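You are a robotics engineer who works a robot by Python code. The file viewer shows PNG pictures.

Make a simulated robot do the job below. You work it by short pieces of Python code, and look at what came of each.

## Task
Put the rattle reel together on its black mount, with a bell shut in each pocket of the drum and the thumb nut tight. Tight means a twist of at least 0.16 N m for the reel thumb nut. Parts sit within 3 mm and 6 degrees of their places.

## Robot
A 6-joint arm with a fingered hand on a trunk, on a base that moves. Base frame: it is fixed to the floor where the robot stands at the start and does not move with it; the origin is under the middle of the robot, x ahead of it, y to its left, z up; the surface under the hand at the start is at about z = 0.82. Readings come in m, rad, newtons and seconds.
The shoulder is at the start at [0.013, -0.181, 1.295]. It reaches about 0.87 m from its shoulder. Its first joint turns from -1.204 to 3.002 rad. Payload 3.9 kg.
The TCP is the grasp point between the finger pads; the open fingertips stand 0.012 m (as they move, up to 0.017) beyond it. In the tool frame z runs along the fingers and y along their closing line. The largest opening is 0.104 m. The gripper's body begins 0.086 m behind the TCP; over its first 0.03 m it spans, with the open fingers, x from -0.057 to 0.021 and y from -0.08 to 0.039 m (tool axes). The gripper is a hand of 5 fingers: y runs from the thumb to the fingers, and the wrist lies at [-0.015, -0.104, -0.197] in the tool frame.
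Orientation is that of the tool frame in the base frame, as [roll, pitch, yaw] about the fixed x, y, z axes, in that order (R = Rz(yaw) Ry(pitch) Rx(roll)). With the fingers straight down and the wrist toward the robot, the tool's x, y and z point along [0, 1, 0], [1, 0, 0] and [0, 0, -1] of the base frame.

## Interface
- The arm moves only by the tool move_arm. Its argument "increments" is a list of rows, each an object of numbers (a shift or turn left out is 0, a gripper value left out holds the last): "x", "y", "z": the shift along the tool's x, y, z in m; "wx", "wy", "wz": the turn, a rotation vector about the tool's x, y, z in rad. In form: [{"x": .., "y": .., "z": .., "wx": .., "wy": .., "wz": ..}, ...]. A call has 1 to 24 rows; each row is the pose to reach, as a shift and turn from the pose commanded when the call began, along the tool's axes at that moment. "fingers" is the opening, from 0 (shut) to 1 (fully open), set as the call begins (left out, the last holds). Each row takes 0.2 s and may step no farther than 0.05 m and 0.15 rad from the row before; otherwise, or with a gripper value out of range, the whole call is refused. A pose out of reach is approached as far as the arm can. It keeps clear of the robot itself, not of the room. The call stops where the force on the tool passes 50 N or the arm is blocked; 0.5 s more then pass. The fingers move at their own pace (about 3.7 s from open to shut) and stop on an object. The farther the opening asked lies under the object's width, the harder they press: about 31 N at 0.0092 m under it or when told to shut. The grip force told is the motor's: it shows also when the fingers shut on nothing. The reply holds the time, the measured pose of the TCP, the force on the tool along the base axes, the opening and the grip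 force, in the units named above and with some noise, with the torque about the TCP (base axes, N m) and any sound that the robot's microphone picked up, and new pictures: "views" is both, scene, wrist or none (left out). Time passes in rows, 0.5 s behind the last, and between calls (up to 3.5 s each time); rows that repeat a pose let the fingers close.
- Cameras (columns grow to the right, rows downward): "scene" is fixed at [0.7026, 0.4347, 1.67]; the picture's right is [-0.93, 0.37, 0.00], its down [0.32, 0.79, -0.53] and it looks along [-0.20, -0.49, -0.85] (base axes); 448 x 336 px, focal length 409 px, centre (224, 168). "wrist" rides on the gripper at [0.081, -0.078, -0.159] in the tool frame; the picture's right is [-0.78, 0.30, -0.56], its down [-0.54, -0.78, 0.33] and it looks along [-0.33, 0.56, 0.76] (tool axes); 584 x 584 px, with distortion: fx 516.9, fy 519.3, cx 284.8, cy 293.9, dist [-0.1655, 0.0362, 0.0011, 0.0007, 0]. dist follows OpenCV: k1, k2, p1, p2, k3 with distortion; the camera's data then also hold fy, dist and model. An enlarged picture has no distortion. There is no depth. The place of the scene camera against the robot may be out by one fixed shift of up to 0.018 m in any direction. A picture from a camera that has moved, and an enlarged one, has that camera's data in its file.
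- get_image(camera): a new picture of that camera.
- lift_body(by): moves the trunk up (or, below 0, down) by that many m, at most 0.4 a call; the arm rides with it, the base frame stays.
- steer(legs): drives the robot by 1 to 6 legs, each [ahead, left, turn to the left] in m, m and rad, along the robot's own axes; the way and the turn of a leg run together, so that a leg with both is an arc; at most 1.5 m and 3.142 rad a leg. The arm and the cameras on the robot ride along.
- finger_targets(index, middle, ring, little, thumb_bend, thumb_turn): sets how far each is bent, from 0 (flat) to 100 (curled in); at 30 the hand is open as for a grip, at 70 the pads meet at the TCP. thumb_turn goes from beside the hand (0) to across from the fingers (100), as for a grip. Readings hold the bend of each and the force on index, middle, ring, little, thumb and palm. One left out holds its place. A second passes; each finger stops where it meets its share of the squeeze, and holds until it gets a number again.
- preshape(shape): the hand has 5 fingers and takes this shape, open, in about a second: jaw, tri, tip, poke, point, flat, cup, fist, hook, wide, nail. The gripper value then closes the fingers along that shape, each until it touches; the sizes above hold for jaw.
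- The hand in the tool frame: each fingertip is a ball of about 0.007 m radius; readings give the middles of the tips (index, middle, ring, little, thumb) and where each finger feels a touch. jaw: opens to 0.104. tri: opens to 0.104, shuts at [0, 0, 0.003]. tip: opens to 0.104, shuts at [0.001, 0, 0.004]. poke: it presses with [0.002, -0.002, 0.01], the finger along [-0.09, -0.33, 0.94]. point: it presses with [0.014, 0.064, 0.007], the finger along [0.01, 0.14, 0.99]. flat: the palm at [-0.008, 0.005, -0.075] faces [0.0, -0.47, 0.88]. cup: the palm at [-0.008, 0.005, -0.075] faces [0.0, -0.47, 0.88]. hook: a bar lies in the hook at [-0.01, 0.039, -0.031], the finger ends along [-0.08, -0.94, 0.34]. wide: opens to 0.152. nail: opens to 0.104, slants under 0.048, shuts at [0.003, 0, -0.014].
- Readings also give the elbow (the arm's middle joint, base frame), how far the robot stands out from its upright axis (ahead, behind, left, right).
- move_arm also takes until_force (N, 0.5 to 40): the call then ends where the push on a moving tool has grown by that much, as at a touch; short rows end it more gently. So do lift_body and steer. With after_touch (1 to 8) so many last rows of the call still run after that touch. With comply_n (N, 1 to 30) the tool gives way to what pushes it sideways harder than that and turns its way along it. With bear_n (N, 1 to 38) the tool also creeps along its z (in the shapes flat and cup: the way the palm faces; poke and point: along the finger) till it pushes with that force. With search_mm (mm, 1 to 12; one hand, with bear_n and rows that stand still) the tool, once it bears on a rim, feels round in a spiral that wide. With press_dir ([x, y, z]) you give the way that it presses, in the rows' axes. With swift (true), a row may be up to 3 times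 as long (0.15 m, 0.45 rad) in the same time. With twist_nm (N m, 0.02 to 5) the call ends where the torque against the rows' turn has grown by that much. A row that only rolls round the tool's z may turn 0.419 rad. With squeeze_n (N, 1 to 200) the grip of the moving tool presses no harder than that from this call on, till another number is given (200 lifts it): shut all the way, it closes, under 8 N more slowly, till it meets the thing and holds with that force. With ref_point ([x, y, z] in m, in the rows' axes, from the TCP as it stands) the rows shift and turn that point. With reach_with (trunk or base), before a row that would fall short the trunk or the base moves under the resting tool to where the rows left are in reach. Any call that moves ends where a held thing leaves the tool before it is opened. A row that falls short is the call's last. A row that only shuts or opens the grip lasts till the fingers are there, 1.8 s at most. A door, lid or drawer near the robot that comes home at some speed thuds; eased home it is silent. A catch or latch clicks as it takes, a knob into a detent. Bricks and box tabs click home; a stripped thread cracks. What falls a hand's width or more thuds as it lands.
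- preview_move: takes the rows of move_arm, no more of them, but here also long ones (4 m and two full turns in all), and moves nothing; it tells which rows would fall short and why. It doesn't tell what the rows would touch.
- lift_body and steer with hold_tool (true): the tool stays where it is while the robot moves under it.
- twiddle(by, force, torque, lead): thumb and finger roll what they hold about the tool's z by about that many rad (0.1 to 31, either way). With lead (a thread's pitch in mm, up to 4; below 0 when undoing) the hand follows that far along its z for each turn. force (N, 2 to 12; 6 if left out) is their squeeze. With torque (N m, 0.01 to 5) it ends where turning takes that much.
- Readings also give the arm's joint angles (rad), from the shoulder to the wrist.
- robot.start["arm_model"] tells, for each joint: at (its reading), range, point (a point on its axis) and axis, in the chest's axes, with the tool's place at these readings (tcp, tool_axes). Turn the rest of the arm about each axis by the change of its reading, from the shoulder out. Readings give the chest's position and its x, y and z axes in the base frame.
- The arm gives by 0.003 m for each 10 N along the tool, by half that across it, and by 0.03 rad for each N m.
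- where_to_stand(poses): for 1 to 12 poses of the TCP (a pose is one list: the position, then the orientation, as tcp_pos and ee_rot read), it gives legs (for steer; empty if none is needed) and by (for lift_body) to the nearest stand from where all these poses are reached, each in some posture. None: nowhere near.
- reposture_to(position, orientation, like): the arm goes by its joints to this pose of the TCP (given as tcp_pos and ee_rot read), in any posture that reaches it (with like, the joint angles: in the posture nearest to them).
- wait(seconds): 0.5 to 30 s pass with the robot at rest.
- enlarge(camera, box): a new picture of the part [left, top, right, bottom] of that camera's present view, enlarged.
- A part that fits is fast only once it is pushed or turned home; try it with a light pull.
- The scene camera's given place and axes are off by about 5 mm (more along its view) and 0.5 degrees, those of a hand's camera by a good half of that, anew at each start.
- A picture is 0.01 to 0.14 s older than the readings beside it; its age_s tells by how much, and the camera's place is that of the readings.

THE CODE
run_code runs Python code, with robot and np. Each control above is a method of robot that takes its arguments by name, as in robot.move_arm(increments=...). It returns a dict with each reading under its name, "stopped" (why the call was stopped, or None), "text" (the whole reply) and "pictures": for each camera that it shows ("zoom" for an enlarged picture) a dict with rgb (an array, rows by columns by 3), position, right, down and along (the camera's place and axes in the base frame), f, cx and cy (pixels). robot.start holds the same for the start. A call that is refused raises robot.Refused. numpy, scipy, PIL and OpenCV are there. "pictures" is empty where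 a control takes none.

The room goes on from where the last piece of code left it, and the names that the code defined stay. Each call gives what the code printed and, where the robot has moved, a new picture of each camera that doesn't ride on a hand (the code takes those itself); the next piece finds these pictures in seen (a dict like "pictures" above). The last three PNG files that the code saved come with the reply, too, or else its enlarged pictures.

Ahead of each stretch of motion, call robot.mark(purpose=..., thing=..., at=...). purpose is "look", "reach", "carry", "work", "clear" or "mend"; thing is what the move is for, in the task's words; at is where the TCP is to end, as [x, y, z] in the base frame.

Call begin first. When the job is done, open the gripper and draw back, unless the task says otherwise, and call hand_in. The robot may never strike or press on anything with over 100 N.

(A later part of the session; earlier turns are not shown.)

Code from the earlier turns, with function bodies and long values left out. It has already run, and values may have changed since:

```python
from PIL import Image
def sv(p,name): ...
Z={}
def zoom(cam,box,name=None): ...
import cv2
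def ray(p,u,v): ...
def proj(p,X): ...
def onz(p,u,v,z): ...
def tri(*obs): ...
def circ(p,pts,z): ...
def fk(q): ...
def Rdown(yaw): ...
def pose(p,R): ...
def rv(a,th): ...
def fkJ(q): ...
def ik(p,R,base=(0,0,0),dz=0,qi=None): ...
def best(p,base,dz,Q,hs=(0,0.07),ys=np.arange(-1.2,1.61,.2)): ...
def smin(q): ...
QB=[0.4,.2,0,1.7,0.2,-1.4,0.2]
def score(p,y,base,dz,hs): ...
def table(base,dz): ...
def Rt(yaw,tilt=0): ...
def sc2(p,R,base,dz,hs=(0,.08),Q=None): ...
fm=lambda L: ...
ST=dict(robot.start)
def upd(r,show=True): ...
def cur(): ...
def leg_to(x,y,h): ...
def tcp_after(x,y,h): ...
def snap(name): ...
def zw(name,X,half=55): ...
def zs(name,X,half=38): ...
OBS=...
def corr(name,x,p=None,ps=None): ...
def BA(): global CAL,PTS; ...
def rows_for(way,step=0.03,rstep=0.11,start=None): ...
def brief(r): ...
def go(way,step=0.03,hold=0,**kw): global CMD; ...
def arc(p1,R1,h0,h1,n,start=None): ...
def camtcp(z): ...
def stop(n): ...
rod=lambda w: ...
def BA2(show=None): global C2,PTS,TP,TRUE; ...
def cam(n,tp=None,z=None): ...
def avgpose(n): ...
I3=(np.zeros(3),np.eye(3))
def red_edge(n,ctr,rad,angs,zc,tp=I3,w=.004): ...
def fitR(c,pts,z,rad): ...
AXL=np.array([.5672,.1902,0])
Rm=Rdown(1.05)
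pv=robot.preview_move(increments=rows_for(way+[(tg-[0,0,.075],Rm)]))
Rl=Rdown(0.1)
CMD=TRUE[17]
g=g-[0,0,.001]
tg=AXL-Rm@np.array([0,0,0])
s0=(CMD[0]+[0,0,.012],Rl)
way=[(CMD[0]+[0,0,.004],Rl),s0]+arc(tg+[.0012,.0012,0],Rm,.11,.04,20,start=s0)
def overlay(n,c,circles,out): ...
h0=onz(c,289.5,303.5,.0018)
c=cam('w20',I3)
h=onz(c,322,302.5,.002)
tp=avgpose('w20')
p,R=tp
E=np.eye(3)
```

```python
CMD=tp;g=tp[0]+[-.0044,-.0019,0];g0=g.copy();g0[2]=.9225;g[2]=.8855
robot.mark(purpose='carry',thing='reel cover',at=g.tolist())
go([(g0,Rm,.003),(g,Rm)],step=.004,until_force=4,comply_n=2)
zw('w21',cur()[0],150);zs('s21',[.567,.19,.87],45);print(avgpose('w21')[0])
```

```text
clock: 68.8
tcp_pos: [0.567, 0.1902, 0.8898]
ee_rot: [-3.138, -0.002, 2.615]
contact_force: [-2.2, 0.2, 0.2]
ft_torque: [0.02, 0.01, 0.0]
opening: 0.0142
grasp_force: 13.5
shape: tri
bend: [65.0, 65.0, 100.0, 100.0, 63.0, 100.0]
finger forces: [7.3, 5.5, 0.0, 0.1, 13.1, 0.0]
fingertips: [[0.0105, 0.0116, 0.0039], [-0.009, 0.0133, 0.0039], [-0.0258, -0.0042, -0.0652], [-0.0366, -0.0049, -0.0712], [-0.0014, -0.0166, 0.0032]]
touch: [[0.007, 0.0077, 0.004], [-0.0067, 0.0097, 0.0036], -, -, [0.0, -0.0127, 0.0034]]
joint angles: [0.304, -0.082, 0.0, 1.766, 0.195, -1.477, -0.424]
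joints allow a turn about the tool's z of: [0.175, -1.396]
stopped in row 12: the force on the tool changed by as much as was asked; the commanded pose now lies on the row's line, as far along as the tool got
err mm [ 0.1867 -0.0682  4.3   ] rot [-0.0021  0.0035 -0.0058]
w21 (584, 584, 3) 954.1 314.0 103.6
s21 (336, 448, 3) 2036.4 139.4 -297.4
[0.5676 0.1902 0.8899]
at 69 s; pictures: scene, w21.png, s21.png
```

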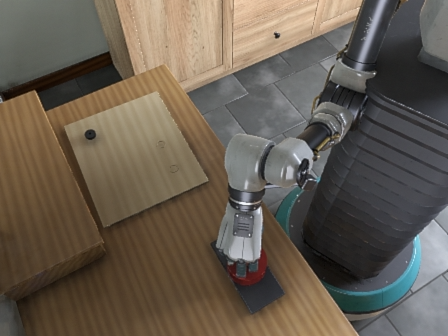

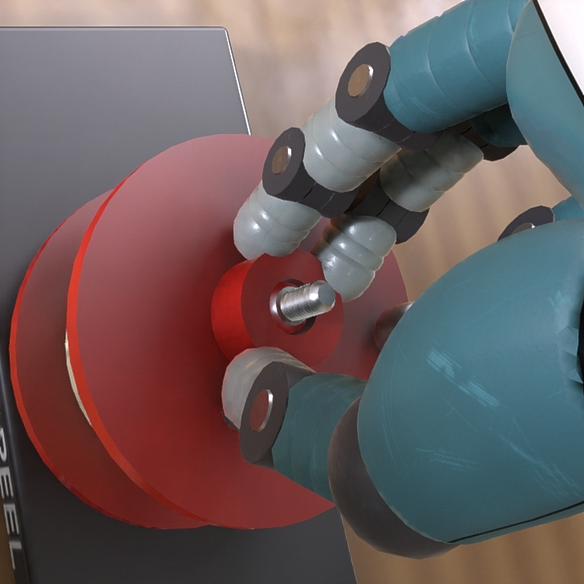

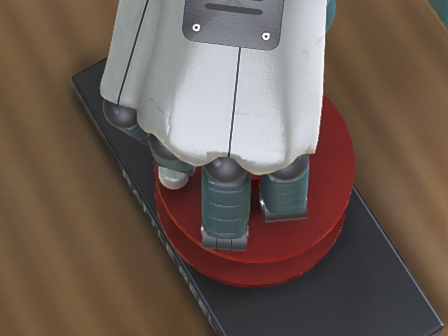

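```python
CMD=avgpose('w21');p,R=CMD
robot.mark(purpose='work',thing='reel cover',at=(p-[0,0,.0025]).tolist())
go([(p-[0,0,.0025],R)],step=.0013,until_force=5)
CMD=cur();p,R=CMD;up=p.copy();up[2]=.92
robot.mark(purpose='clear',thing='reel cover',at=up.tolist())
go([(p,R)]*3+[(p+[0,0,.004],R),(p+[0,0,.015],R),(up,R)],fingers=0.38)
zw('w22',[.567,.19,.88],120);zw('w22b',[.567,.19,.89],50);print(avgpose('w22')[0])
tp=avgpose('w22');overlay('w22',cam('w22',tp),[(AXL+[0,0,z],r_,E) for z,r_ in ((.842,.04),(.874,.04),(.886,.012),(.9,.003))],'o1.png')
```

```text
clock: 69.5
tcp_pos: [0.5672, 0.1903, 0.8892]
ee_rot: [3.139, -0.002, 2.617]
contact_force: [-1.7, -0.6, 4.2]
ft_torque: [-0.02, 0.0, 0.01]
opening: 0.0143
grasp_force: 13.7
shape: tri
bend: [66.0, 66.0, 100.0, 100.0, 63.0, 100.0]
finger forces: [7.8, 5.7, 0.0, 0.0, 14.2, 0.0]
fingertips: [[0.0093, 0.0118, 0.0042], [-0.009, 0.0133, 0.0039], [-0.0258, -0.0042, -0.0652], [-0.0366, -0.0049, -0.0712], [-0.0014, -0.0177, 0.0029]]
touch: [[0.007, 0.0083, 0.0038], [-0.0074, 0.0096, 0.0035], -, -, [-0.0001, -0.013, 0.0035]]
joint angles: [0.304, -0.082, 0.0, 1.765, 0.195, -1.47, -0.426]
joints allow a turn about the tool's z of: [0.175, -1.396]
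err mm [-0.356   0.1193  1.832 ] rot [ 0.0045 -0.0016  0.0017]
clock: 72.8
tcp_pos: [0.5666, 0.1895, 0.9192]
ee_rot: [3.14, -0.002, 2.617]
contact_force: [0.3, -0.6, -0.9]
ft_torque: [-0.02, -0.01, 0.0]
opening: 0.0396
grasp_force: 0.1
shape: tri
bend: [55.0, 55.0, 95.0, 96.0, 55.0, 100.0]
finger forces: [0.1, 0.0, 0.0, 0.0, 0.0, 0.0]
fingertips: [[0.0076, 0.0272, 0.004], [-0.009, 0.0267, 0.0038], [-0.0252, -0.0061, -0.0553], [-0.037, -0.0088, -0.0617], [0.0009, -0.0282, 0.0028]]
joint angles: [0.335, -0.087, 0.0, 1.822, 0.187, -1.56, -0.407]
joints allow a turn about the tool's z of: [0.175, -1.222]
err mm [-0.6 -0.8 -0.8] rot [-0.0009  0.0005  0.    ]
w22 (584, 584, 3) 1196.4 425.2 14.3
w22b (584, 584, 3) 2939.4 535.1 -341.2
[0.5659 0.19   0.9192]
at 73 s; pictures: scene, w22.png, w22b.png, o1.png
```

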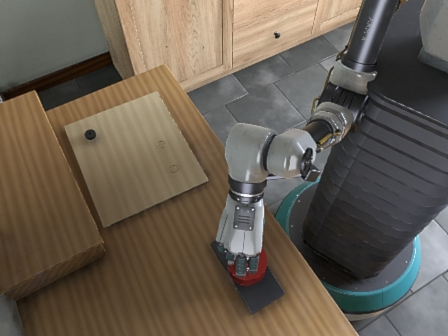

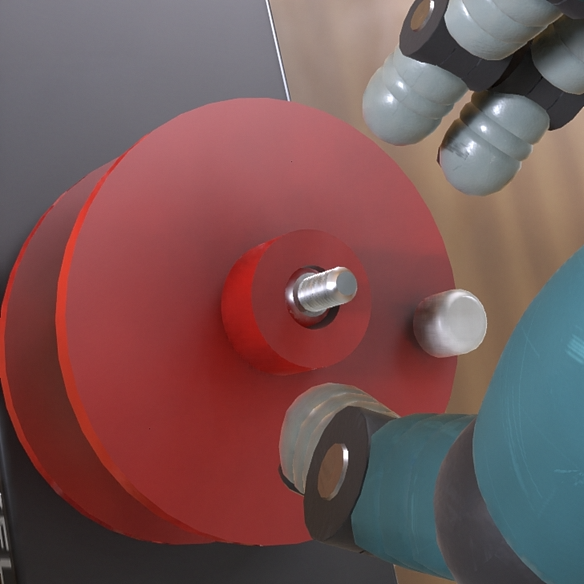

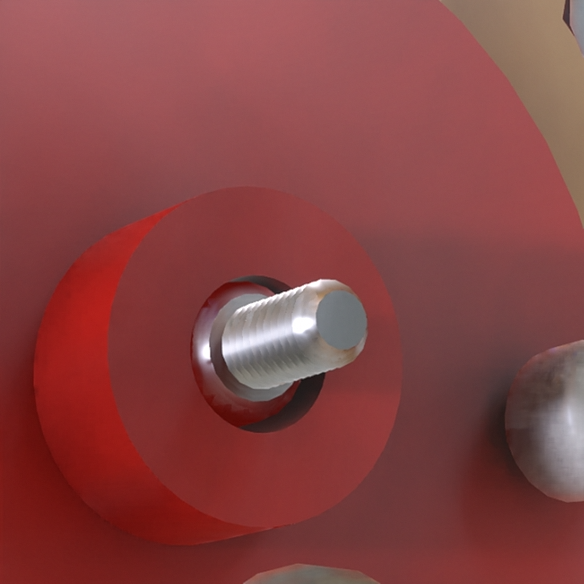

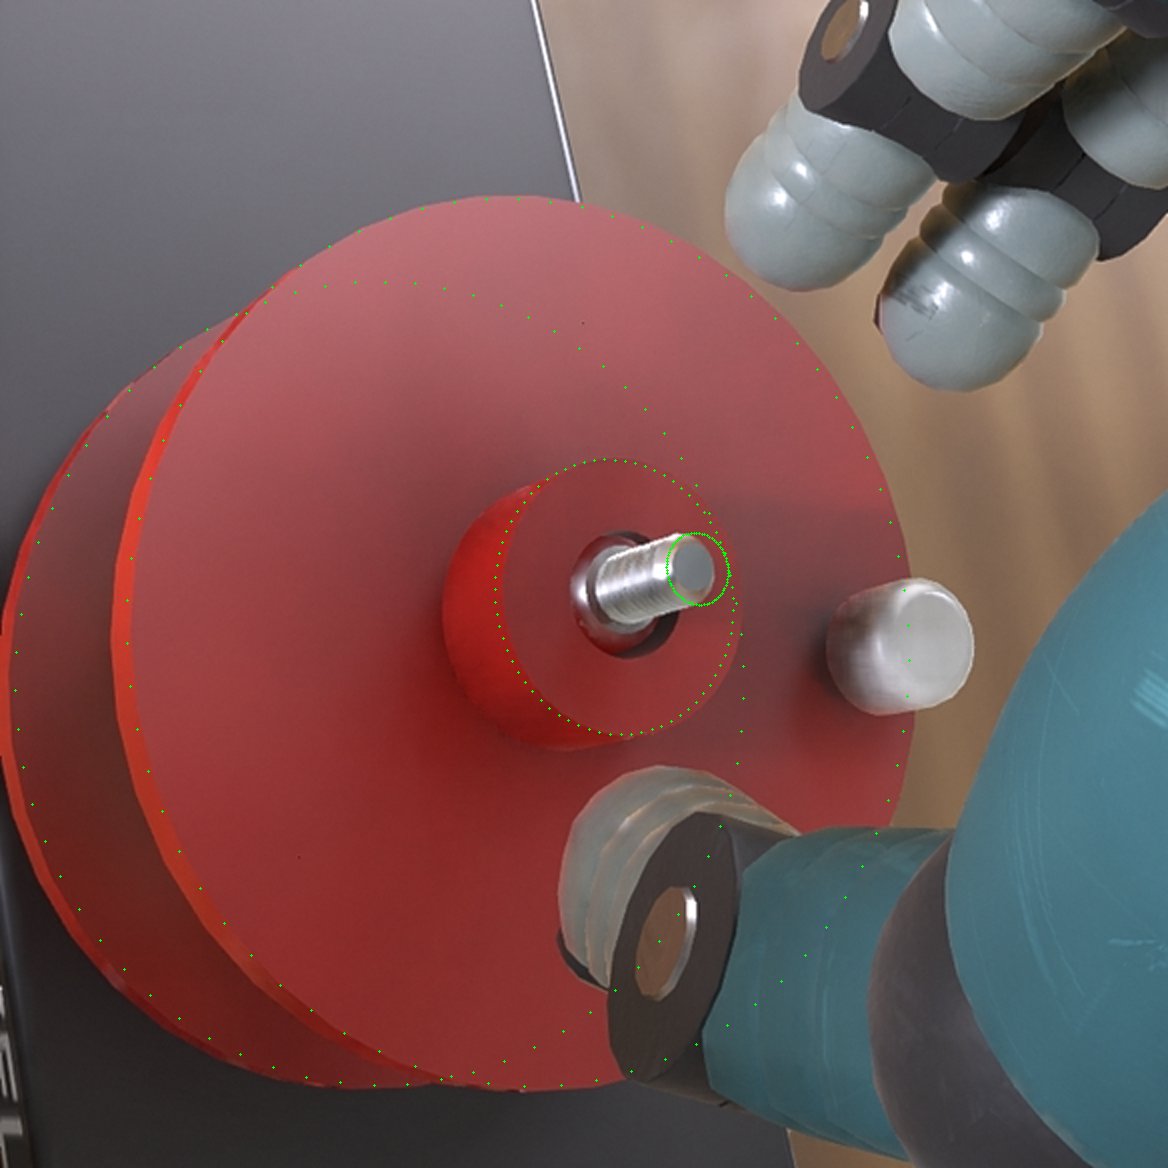

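```python
OBS['tip']+=[('w22b',341,319.5),('w21',325,295)]
CMD=avgpose('w22');Rn=Rdown(-0.4);hn=PTS['nut']-Rn@np.array([0,-.001,0]);hn[2]=.868
way=arc(hn,Rn,.04,.06,21)
pv=robot.preview_move(increments=rows_for(way+[(hn-[0,0,.028],Rn)]));print(pv['text']);assert 'every row' in pv['text']
robot.mark(purpose='reach',thing='thumb nut',at=hn.tolist())
r=upd(robot.preshape(shape='tip'),False)
go(way,fingers=0.38)
zw('w23',PTS['nut']+[0,0,.01],80);zs('s23',PTS['nut'],35);snap('W23');print(avgpose('w23')[0],hn)
```

```text
Traceback (most recent call last):
  File "code49", line 4, in <module>
    pv=robot.preview_move(increments=rows_for(way+[(hn-[0,0,.028],Rn)]));print(pv['text']);assert 'every row' in pv['text']
Refused: the rows must be a list of 1 to 24 entries
at 73 s; pictures: none, as the robot has not moved
```

```python
rows_for.__defaults__=(0.03,0.145,None)
print(len(rows_for(way)))
pv=robot.preview_move(increments=rows_for(way+[(hn-[0,0,.028],Rn)]));print(pv['text']);assert 'every row' in pv['text']
robot.mark(purpose='reach',thing='thumb nut',at=hn.tolist())
r=upd(robot.preshape(shape='tip'),False)
go(way,fingers=0.38)
zw('w23',PTS['nut']+[0,0,.01],80);zs('s23',PTS['nut'],35);snap('W23');print(avgpose('w23')[0],hn)
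```

```text
21
every row is in reach
fingertips at the last pose, as now bent (base frame): [[0.821, -0.274, 0.835], [0.815, -0.29, 0.835], [0.777, -0.291, 0.894], [0.772, -0.302, 0.901], [0.768, -0.26, 0.836]]
clock: 78.5
tcp_pos: [0.7943, -0.2707, 0.8666]
ee_rot: [3.138, 0.003, 1.175]
contact_force: [-0.8, 0.2, 0.9]
ft_torque: [-0.03, 0.02, 0.01]
opening: 0.0383
grasp_force: 0.0
shape: tip
bend: [54.0, 93.0, 95.0, 96.0, 55.0, 100.0]
finger forces: [0.0, 0.0, 0.0, 0.0, 0.0, 0.1]
fingertips: [[0.0002, 0.0272, 0.0035], [-0.0088, -0.0029, -0.0466], [-0.0252, -0.0061, -0.0553], [-0.0362, -0.0078, -0.0622], [-0.0002, -0.0278, 0.0029]]
joint angles: [0.342, 0.766, 0.0, 1.059, 0.276, -1.018, 0.766]
joints allow a turn about the tool's z of: [0.873, -0.873]
err mm [ 2.0349  0.5738 -1.4   ] rot [-0.0042 -0.0021  0.0042]
w23 (584, 584, 3) 1831.5 405.3 -99.3
s23 (336, 448, 3) 2593.5 1098.9 386.7
[ 0.7938 -0.2707  0.8671] [ 0.7923 -0.2713  0.868 ]
at 79 s; pictures: scene, w23.png, s23.png, W23.png
```

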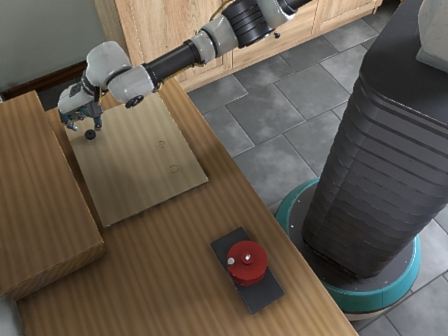

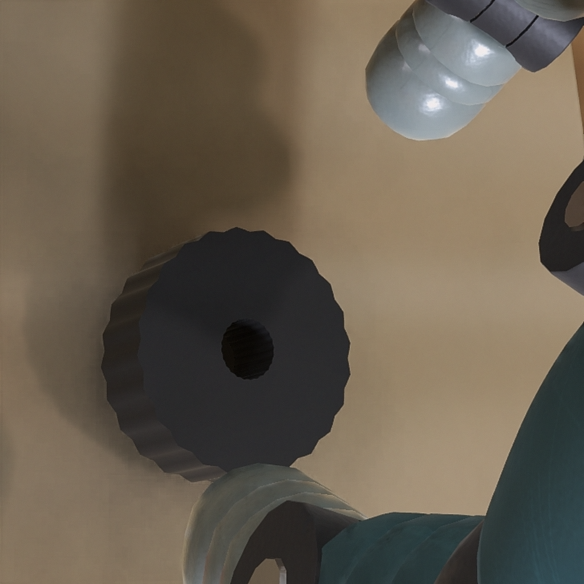

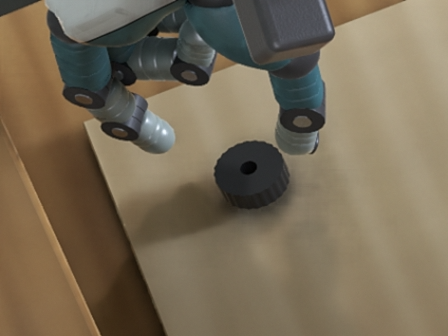

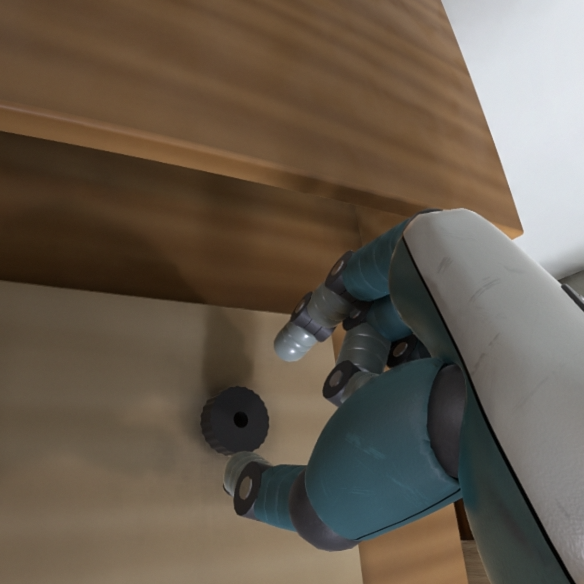

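```python
OBS['nut']+=[('w23',247.5,349.5)]
BA2(['tip','nut'])
CMD=TRUE[23];p,R=CMD;print(R.T@(PTS['nut']-p))
g=PTS['nut']-Rn@np.array([.0003,-.0005,0]);g[2]=.8412;g0=g.copy();g0[2]=.859
robot.mark(purpose='reach',thing='thumb nut',at=g.tolist())
go([(g0,Rn,.01),(g,Rn)],step=.005,until_force=3)
r=upd(robot.move_arm(increments=[{}],fingers=0,squeeze_n=10),False);brief(r)
zw('w24',PTS['nut'],80);zs('s24',PTS['nut'],35);print(avgpose('w24')[0],g)
```

```text
cal [-0.0004  0.005   0.0019 -0.0006  0.0005 -0.004   0.009  -0.0022 -0.0105 -0.0054 -0.005  -0.0078] cost 13.645615733623746 dof 94 maxres 1.6802660174154527
nut [ 0.7913 -0.2709  0.8409] [0.0005 0.0006 0.0005]
tip [0.5671 0.1901 0.9   ] [0.0007 0.0005 0.0011]
{'heldbell': array([ 0.0006, -0.0015,  0.0042])}
last stop 23 [ 0.7939 -0.2707  0.8671] [ 0.0017 -0.0044 -1.    ]
[-0.0011 -0.0024  0.0262]
clock: 80.0
tcp_pos: [0.7913, -0.2706, 0.841]
ee_rot: [3.141, -0.004, 1.166]
contact_force: [-0.2, 0.0, 0.1]
ft_torque: [0.02, 0.01, -0.01]
opening: 0.0383
grasp_force: 0.0
shape: tip
bend: [54.0, 93.0, 95.0, 96.0, 55.0, 100.0]
finger forces: [0.0, 0.0, 0.1, 0.0, 0.1, 0.0]
fingertips: [[0.0002, 0.0272, 0.0035], [-0.0088, -0.0029, -0.0466], [-0.0252, -0.0061, -0.0553], [-0.0362, -0.0078, -0.0622], [-0.0002, -0.0278, 0.0029]]
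joint angles: [0.353, 0.73, 0.0, 0.981, 0.248, -0.944, 0.771]
joints allow a turn about the tool's z of: [0.698, -0.873]
err mm [-0.3525  0.7571 -0.2   ] rot [ 0.0034 -0.0021 -0.0048]
clock: 81.6
tcp_pos: [0.7912, -0.2704, 0.8411]
ee_rot: [3.139, -0.004, 1.166]
contact_force: [0.5, 0.6, -0.6]
mean force: [0.27, 0.07, 0.28]
ft_torque: [0.02, 0.01, 0.05]
opening: 0.0198
grasp_force: 9.8
shape: tip
bend: [62.0, 97.0, 99.0, 100.0, 60.0, 100.0]
finger forces: [9.3, 0.0, 0.0, 0.0, 9.2, 0.0]
fingertips: [[0.0, 0.0167, 0.004], [-0.0089, -0.0042, -0.0535], [-0.0249, -0.0069, -0.062], [-0.0352, -0.0091, -0.067], [0.0009, -0.021, 0.003]]
touch: [[0.0008, 0.0107, 0.0039], -, -, -, [-0.0013, -0.0149, 0.003]]
joint angles: [0.351, 0.73, 0.0, 0.983, 0.248, -0.946, 0.771]
joints allow a turn about the tool's z of: [0.698, -0.873]
w24 (584, 584, 3) 1843.0 320.9 -64.0
s24 (336, 448, 3) 2593.5 1098.9 386.7
[ 0.7916 -0.2705  0.8413] [ 0.7917 -0.2714  0.8412]
at 82 s; pictures: scene, w24.png, s24.png
```

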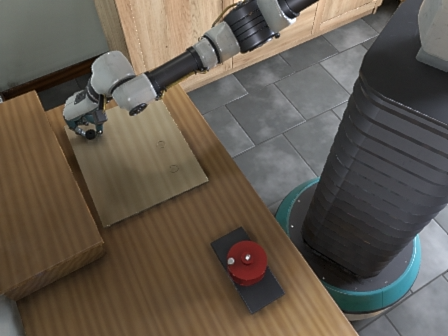

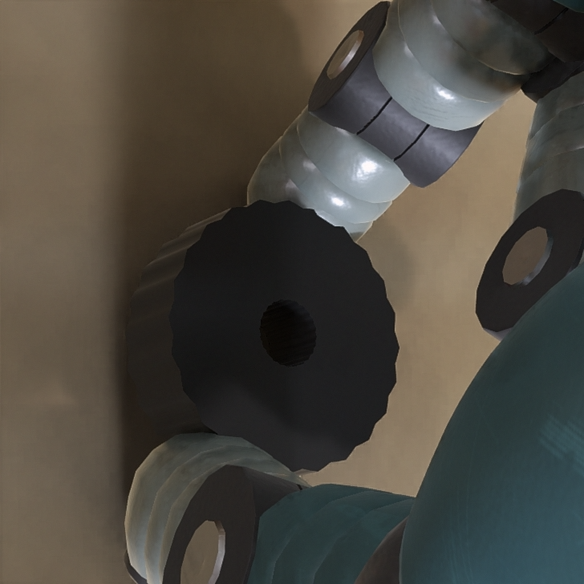

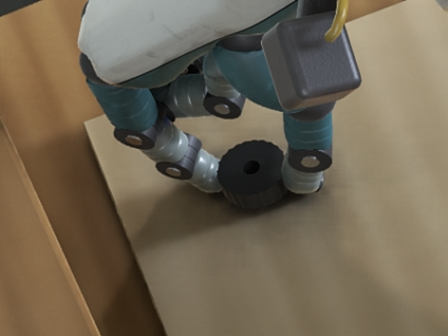

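```python
n0=onz(cam('w24',I3),288,333,.0008);print(n0)
B=ST['robot x, y, heading'];q=QB
for y in np.arange(0,2.2,.2):
    q,e,m=ik([.567,.19,.905],Rdown(y),B,0,q);print(round(y,1),q.round(2),round(m,2),round(smin(q),3))
Rk=Rdown(1.4);AXL=np.array([*PTS['tip'][:2],0]);tg=AXL-Rk@np.array([n0[0],n0[1],0]);tg[2]=.919
s0=(CMD[0]+[0,0,.007],Rn)
way=[s0]+arc(tg,Rk,.11,.05,23,start=s0);print(len(rows_for(way)))
print(np.array([w[0] for w in way])[[1,2,3,4,5,6,-6,-5,-4,-3,-2,-1]])
print(robot.preview_move(increments=rows_for(way))['text'])
```

```text
[-0.0007 -0.0006  0.0008]
0.0 [ 0.3  -0.38  0.    1.63 -0.72 -1.36  0.54] 0.02 0.116
0.2 [ 0.28 -0.34  0.    1.7  -0.56 -1.34  0.32] 0.06 0.114
0.4 [ 0.27 -0.29  0.    1.75 -0.39 -1.36  0.12] 0.11 0.114
0.6 [ 0.28 -0.23  0.    1.79 -0.21 -1.4  -0.07] 0.17 0.113
0.8 [ 0.29 -0.16  0.    1.8  -0.02 -1.45 -0.23] 0.24 0.112
1.0 [ 0.31 -0.09  0.    1.8   0.16 -1.5  -0.38] 0.31 0.111
1.2 [ 0.34 -0.03  0.    1.78  0.33 -1.56 -0.53] 0.37 0.111
1.4 [ 0.38  0.02  0.    1.73  0.48 -1.62 -0.68] 0.39 0.114
1.6 [ 0.43  0.06  0.    1.67  0.6  -1.69 -0.83] 0.32 0.118
1.8 [ 0.49  0.08  0.    1.59  0.7  -1.77 -1.  ] 0.24 0.123
2.0 [ 0.55  0.09  0.    1.49  0.75 -1.85 -1.17] 0.15 0.114
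25
[[ 0.7913 -0.2705  0.8561]
 [ 0.7897 -0.2674  0.8652]
 [ 0.7867 -0.2611  0.8751]
 [ 0.7817 -0.2509  0.8854]
 [ 0.7745 -0.2361  0.8957]
 [ 0.765  -0.2166  0.9057]
 [ 0.5837  0.1555  0.939 ]
 [ 0.5765  0.1703  0.935 ]
 [ 0.5715  0.1806  0.9308]
 [ 0.5684  0.1869  0.9266]
 [ 0.5669  0.19    0.9226]
 [ 0.5665  0.1908  0.919 ]]
Traceback (most recent call last):
  File "code52", line 9, in <module>
    print(robot.preview_move(increments=rows_for(way))['text'])
          ~~~~~~~~~~~~~~~~~~^^^^^^^^^^^^^^^^^^^^^^^^^^
Refused: the rows must be a list of 1 to 24 entries
at 82 s; pictures: none, as the robot has not moved
```

```python
Rk=Rdown(1.3);tg=AXL-Rk@np.array([-.0004,-.001,0]);tg[2]=.920
way=[s0]+arc(tg,Rk,.11,.05,23,start=s0);print(len(rows_for(way)))
if len(rows_for(way))>24:
    way=arc(tg,Rk,.13,.05,24);print(len(rows_for(way)),np.array([w[0] for w in way])[:5])
pv=robot.preview_move(increments=rows_for(way));assert 'every row' in pv['text']
robot.mark(purpose='carry',thing='thumb nut',at=tg.tolist())
go(way)
zw('w25',[.567,.19,.895],130);zw('w25b',[.567,.19,.905],65);zs('s25',[.567,.19,.89],35);tp=avgpose('w25');print(tp[0],tg)
```

```text
24
clock: 87.0
tcp_pos: [0.5688, 0.1925, 0.921]
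ee_rot: [3.133, -0.006, 2.865]
contact_force: [0.3, -1.3, 0.8]
ft_torque: [0.0, 0.01, 0.0]
opening: 0.0198
grasp_force: 9.9
shape: tip
bend: [62.0, 100.0, 100.0, 100.0, 60.0, 100.0]
finger forces: [9.2, 0.0, 0.0, 0.0, 9.2, 0.0]
fingertips: [[0.0, 0.0167, 0.004], [-0.0081, -0.0021, -0.0591], [-0.0252, -0.0051, -0.065], [-0.0377, -0.0056, -0.0705], [0.001, -0.0205, 0.0034]]
touch: [[0.0009, 0.0117, 0.0037], -, -, -, [0.0002, -0.0153, 0.0031]]
joint angles: [0.384, -0.005, 0.0, 1.78, 0.405, -1.627, -0.576]
joints allow a turn about the tool's z of: [0.349, -0.873]
err mm [1.7738 1.3196 1.    ] rot [ 0.0099  0.0035 -0.0058]
w25 (584, 584, 3) 1100.4 408.5 39.4
w25b (584, 584, 3) 2258.4 466.3 -188.0
s25 (336, 448, 3) 2618.2 115.2 -408.0
[0.5695 0.1923 0.9217] [0.567  0.1912 0.92  ]
at 87 s; pictures: scene, w25.png, w25b.png, s25.png
```

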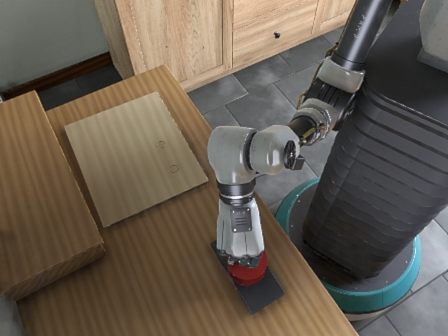

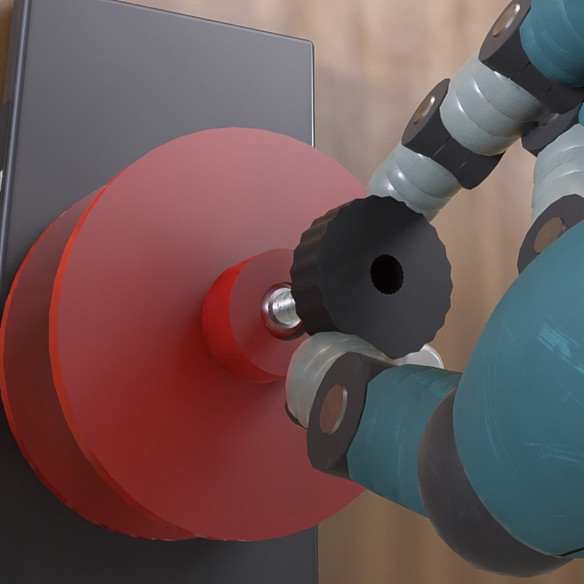

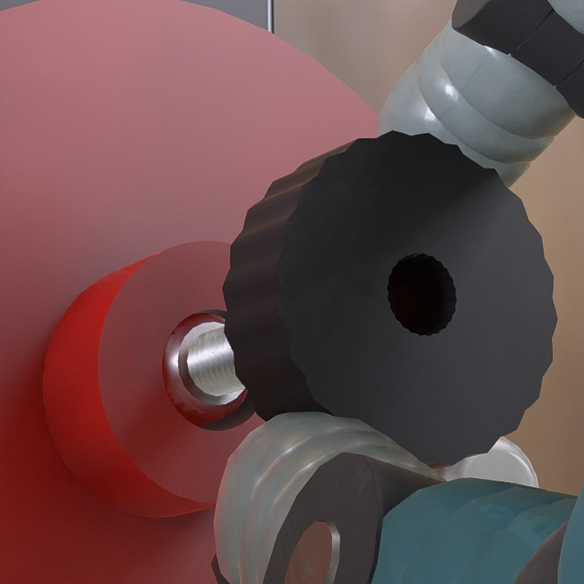

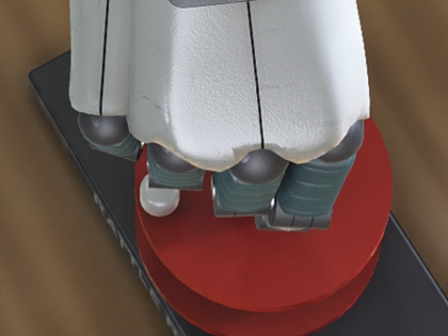

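```python
c=cam('w25b',I3);p,R=tp
n1=onz(c,422,294.5,.0008);print('nut',n1,n0)
zsh=(R.T@(AXL+[0,0,.8872]-p));print('pred sh',zsh,'seen',onz(c,207,361,zsh[2]))
overlay('w25b',c,[(n1,.014,E),(n1+[0,0,.012],.014,E),(n1,.003,E),(zsh,.004,R.T),(zsh,.003,R.T),(R.T@(AXL+[0,0,.886]-p),.012,R.T)],'o1.png')
Z['w24']['rgb']=np.clip(Z['w24']['rgb'].astype(float)*2,0,255).astype(np.uint8)
overlay('w24',cam('w24',I3),[(n0,.014,E),(n0+[0,0,.012],.014,E),(n0,.003,E)],'o2.png')
overlay('w25',cam('w25',tp),[(AXL+[0,0,z],r_,E) for z,r_ in ((.842,.04),(.874,.04),(.886,.012))],'o3.png')
```

```text
nut [-0.0003 -0.0004  0.0008] [-0.0007 -0.0006  0.0008]
pred sh [ 0.0015 -0.0031  0.0345] seen [ 0.0015 -0.0019  0.0345]
at 87 s; pictures: o1.png, o2.png, o3.png
```

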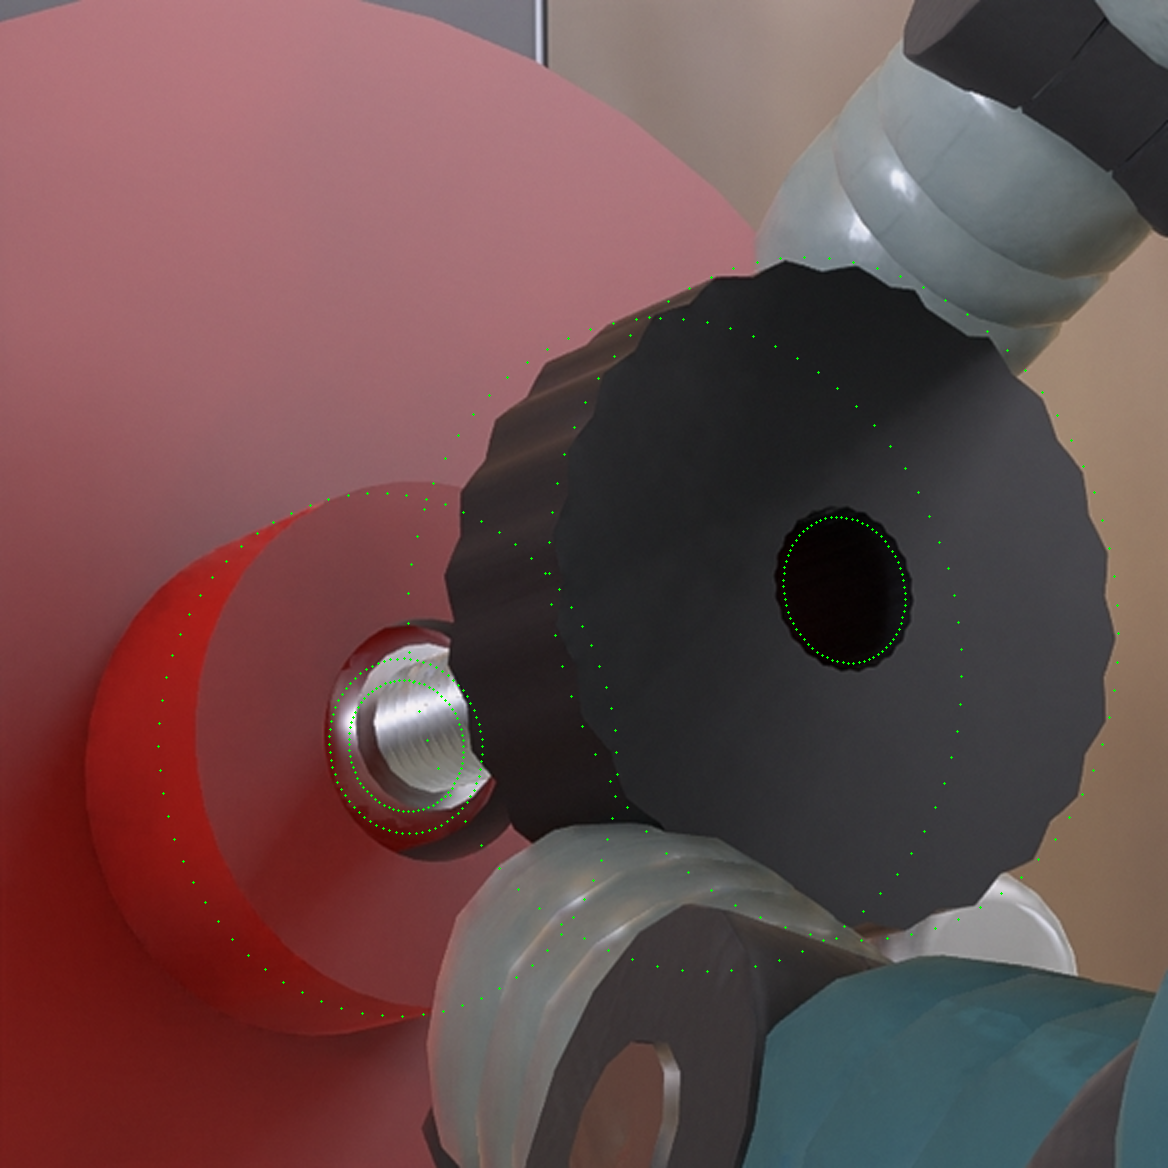

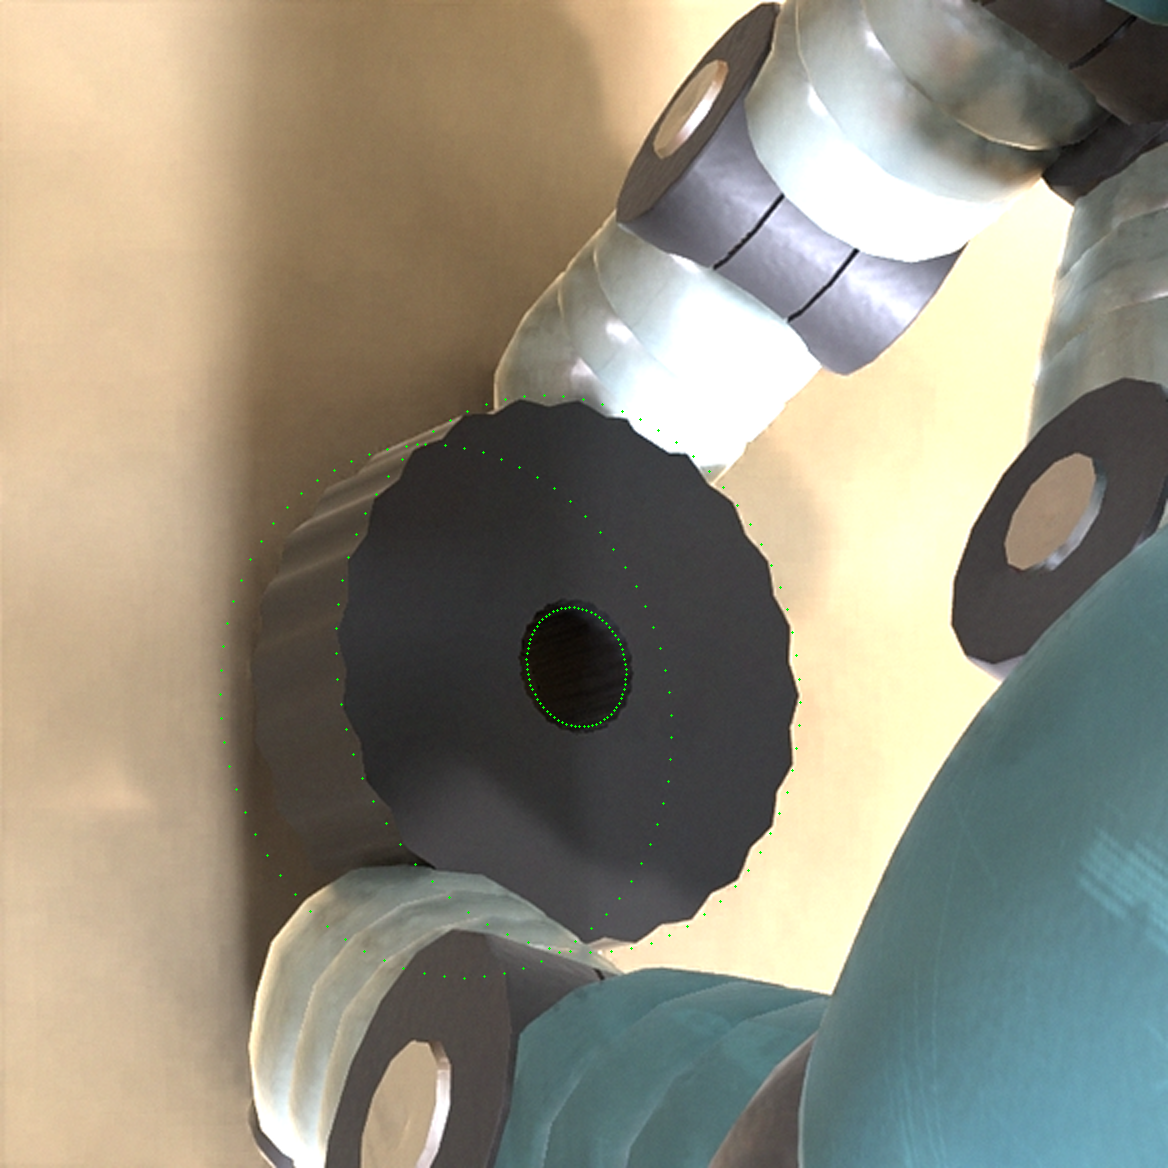

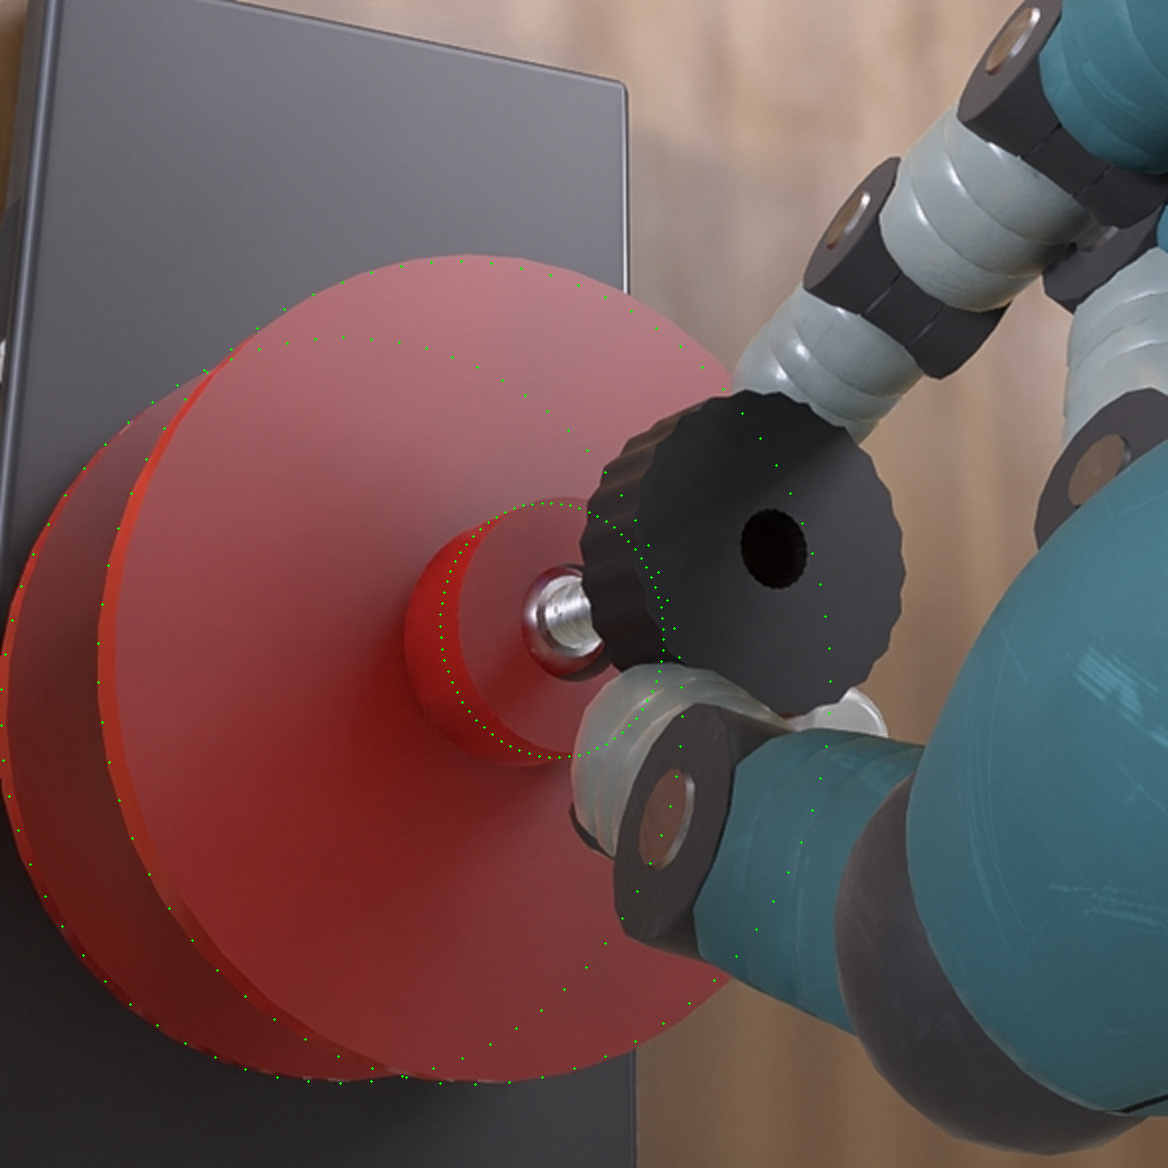

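```python
p,R=tp;studW=p+R@np.array([.0016,-.0021,.0345])
CMD=tp;g=studW-Rk@np.array([-.0002,-.0006,0]);g0=g.copy();g0[2]=.9175;g[2]=.908
robot.mark(purpose='carry',thing='thumb nut',at=g.tolist())
go([(g0,Rk,.003),(g,Rk)],step=.0012,until_force=3)
zw('w26b',[.567,.19,.905],65);tp=avgpose('w26b');print(tp[0],g)
print(onz(cam('w26b',I3),292,292,.0008),proj(cam('w26b',I3),n1))
```

```text
clock: 89.5
tcp_pos: [0.5647, 0.19, 0.9076]
ee_rot: [-3.138, 0.002, 2.874]
contact_force: [0.6, 0.2, -0.6]
ft_torque: [-0.02, 0.0, -0.02]
opening: 0.0197
grasp_force: 9.9
shape: tip
bend: [62.0, 100.0, 100.0, 100.0, 60.0, 100.0]
finger forces: [9.8, 0.0, 0.1, 0.0, 9.3, 0.1]
fingertips: [[0.0, 0.0167, 0.004], [-0.0081, -0.0021, -0.0591], [-0.0252, -0.0051, -0.065], [-0.0377, -0.0056, -0.0705], [0.0004, -0.0198, 0.0024]]
touch: [[0.002, 0.0121, 0.0041], -, -, -, [-0.0015, -0.0148, 0.0026]]
joint angles: [0.367, -0.014, 0.0, 1.763, 0.389, -1.6, -0.604]
joints allow a turn about the tool's z of: [0.349, -1.047]
err mm [-2.5798 -1.7104 -0.4   ] rot [-0.004  -0.001   0.0032]
w26b (584, 584, 3) 2279.1 322.8 -141.1
[0.5652 0.1899 0.907 ] [0.5673 0.1917 0.908 ]
[0.0002 0.0044 0.0008] [[278.094  345.8225]]
at 89 s; pictures: scene, w26b.png
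```

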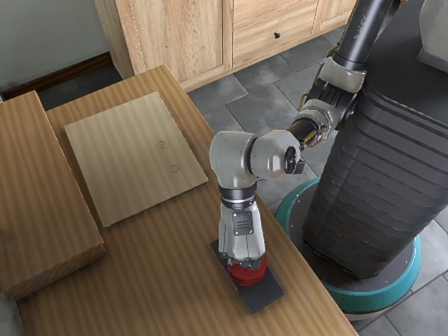

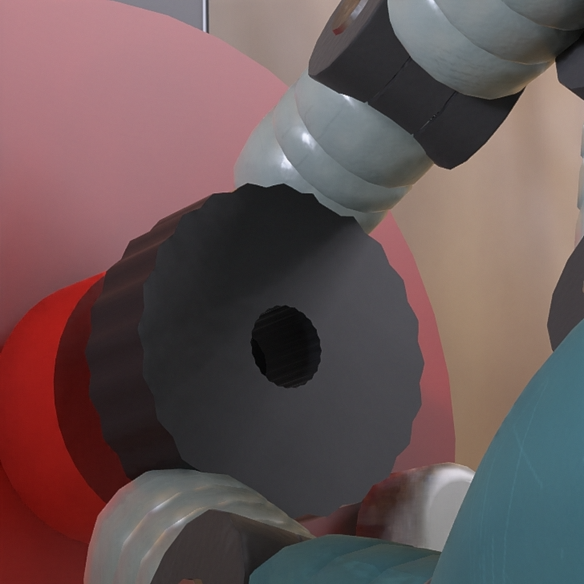

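```python
zw('w26',[.567,.19,.885],140);zs('s26',[.567,.19,.89],35)
c=cam('w26b',I3);p,R=tp
n2=onz(c,286,346.5,.0008);print('nut',n2,'world',p+R@n2)
overlay('w26',cam('w26',tp),[(AXL+[0,0,z],r_,E) for z,r_ in ((.842,.04),(.874,.04),(.886,.012),(.9065,.0033))],'o3.png')
# cover rim fit in the tool frame, per view
for n in ('w22','w25','w26'):
    t=avgpose(n);cc=cam(n,t)
    e=red_edge(n,AXL[:2],.04,np.radians(np.arange(-20,110,4)),.874,tp=t,w=.003);print(n,len(e),fitR(cc,e,.874,.04))
```

```text
w26 (584, 584, 3) 1021.6 364.5 69.5
s26 (336, 448, 3) 2618.2 115.2 -408.0
nut [-0.001  -0.0001  0.0008] world [0.5661 0.1895 0.9062]
w22 13 (array([0.5682, 0.1906]), np.float64(7.917536593662134e-05))
code37:19: RuntimeWarning: Mean of empty slice.
  P=np.array([onz(c,u,v,z)[:2] for u,v in pts]);s=least_squares(lambda x:np.linalg.norm(P-x,axis=1)-rad,P.mean(0)*0+circ(c,pts,z)[0]);return s.x,np.std(s.fun)
numpy/_core/_methods.py:144: RuntimeWarning: invalid value encountered in scalar divide
  ret = ret.dtype.type(ret / rcount)
Traceback (most recent call last):
  File "code56", line 8, in <module>
    e=red_edge(n,AXL[:2],.04,np.radians(np.arange(-20,110,4)),.874,tp=t,w=.003);print(n,len(e),fitR(cc,e,.874,.04))
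                                                                                               ~~~~^^^^^^^^^^^^^^^
  File "code37", line 19, in fitR
    P=np.array([onz(c,u,v,z)[:2] for u,v in pts]);s=least_squares(lambda x:np.linalg.norm(P-x,axis=1)-rad,P.mean(0)*0+circ(c,pts,z)[0]);return s.x,np.std(s.fun)
                                                                                                                      ~~~~^^^^^^^^^
  File "code5", line 3, in circ
    A=np.c_[2*P,np.ones(len(P))];s=np.linalg.lstsq(A,(P**2).sum(1),rcond=None)[0]
                                                     ~~~~~~~~~~^^^
numpy.exceptions.AxisError: axis 1 is out of bounds for array of dimension 1
at 89 s; pictures: w26.png, s26.png, o3.png
```

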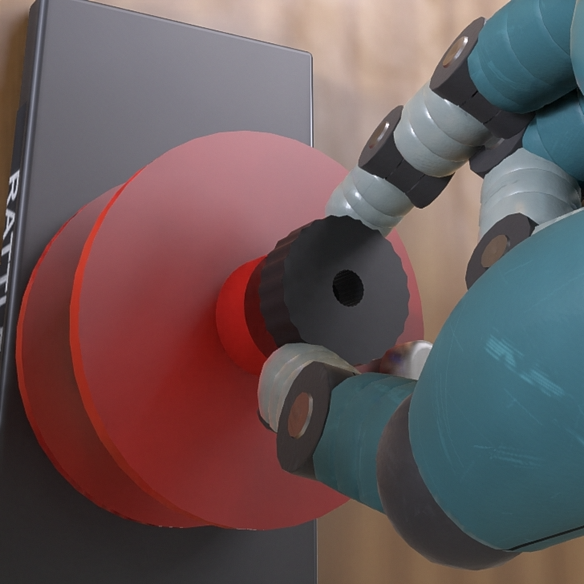

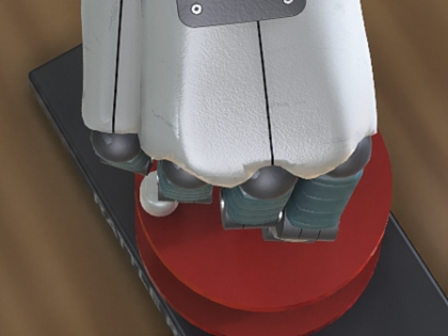

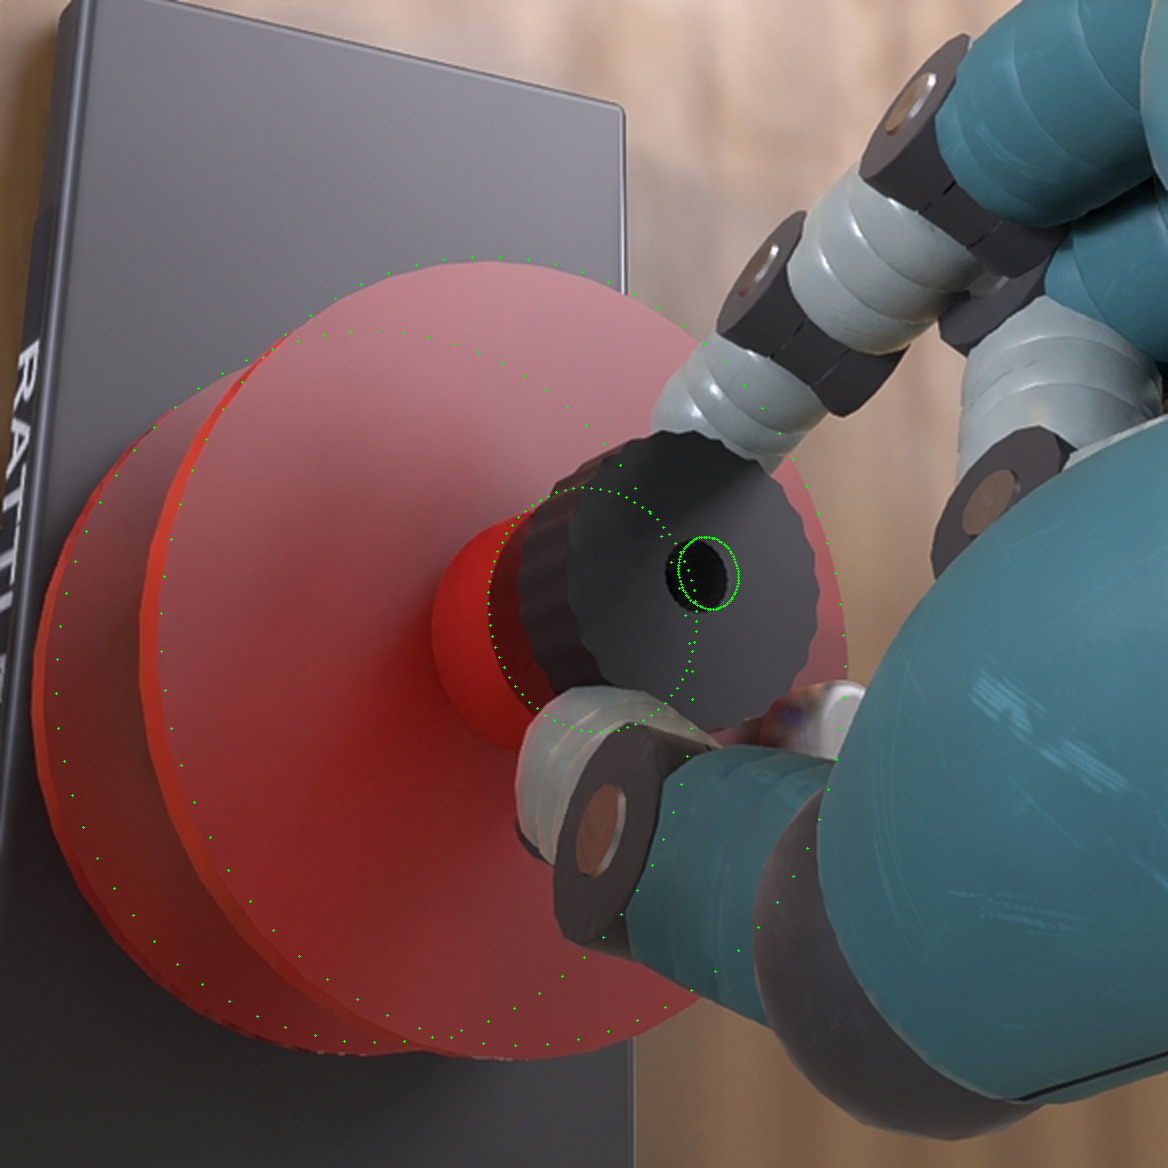

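```python
CMD=tp;p,R=tp
g=p+R@np.array([-.0007,.0003,.004])
robot.mark(purpose='carry',thing='thumb nut',at=g.tolist())
go([(p+R@np.array([-.0007,.0003,.0008]),R,.002),(g,R)],step=.0008,until_force=2.5)
zw('w27b',[.567,.19,.905],65);tp=avgpose('w27b');print(tp[0],g)
```

```text
clock: 91.2
tcp_pos: [0.567, 0.192, 0.9053]
ee_rot: [-3.139, 0.002, 2.874]
contact_force: [-0.2, -0.4, 0.9]
ft_torque: [0.05, 0.03, 0.02]
opening: 0.0201
grasp_force: 9.7
shape: tip
bend: [62.0, 100.0, 100.0, 100.0, 60.0, 100.0]
finger forces: [9.1, 0.0, 0.0, 0.0, 9.6, 0.0]
fingertips: [[0.0, 0.0167, 0.004], [-0.0081, -0.0021, -0.0591], [-0.0252, -0.0051, -0.065], [-0.0377, -0.0056, -0.0705], [0.0011, -0.0198, 0.0032]]
touch: [[0.0004, 0.0111, 0.0044], -, -, -, [-0.0003, -0.015, 0.0034]]
joint angles: [0.367, -0.012, 0.0, 1.756, 0.393, -1.597, -0.606]
joints allow a turn about the tool's z of: [0.349, -1.047]
stopped in row 5: the force on the tool changed by as much as was asked; the commanded pose now lies on the row's line, as far along as the tool got
err mm [1.0677 1.9866 2.2656] rot [ 0.0002 -0.0003  0.0002]
w27b (584, 584, 3) 2279.1 331.8 -141.1
[0.5669 0.1911 0.9056] [0.5659 0.19   0.903 ]
at 91 s; pictures: scene, w27b.png
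```

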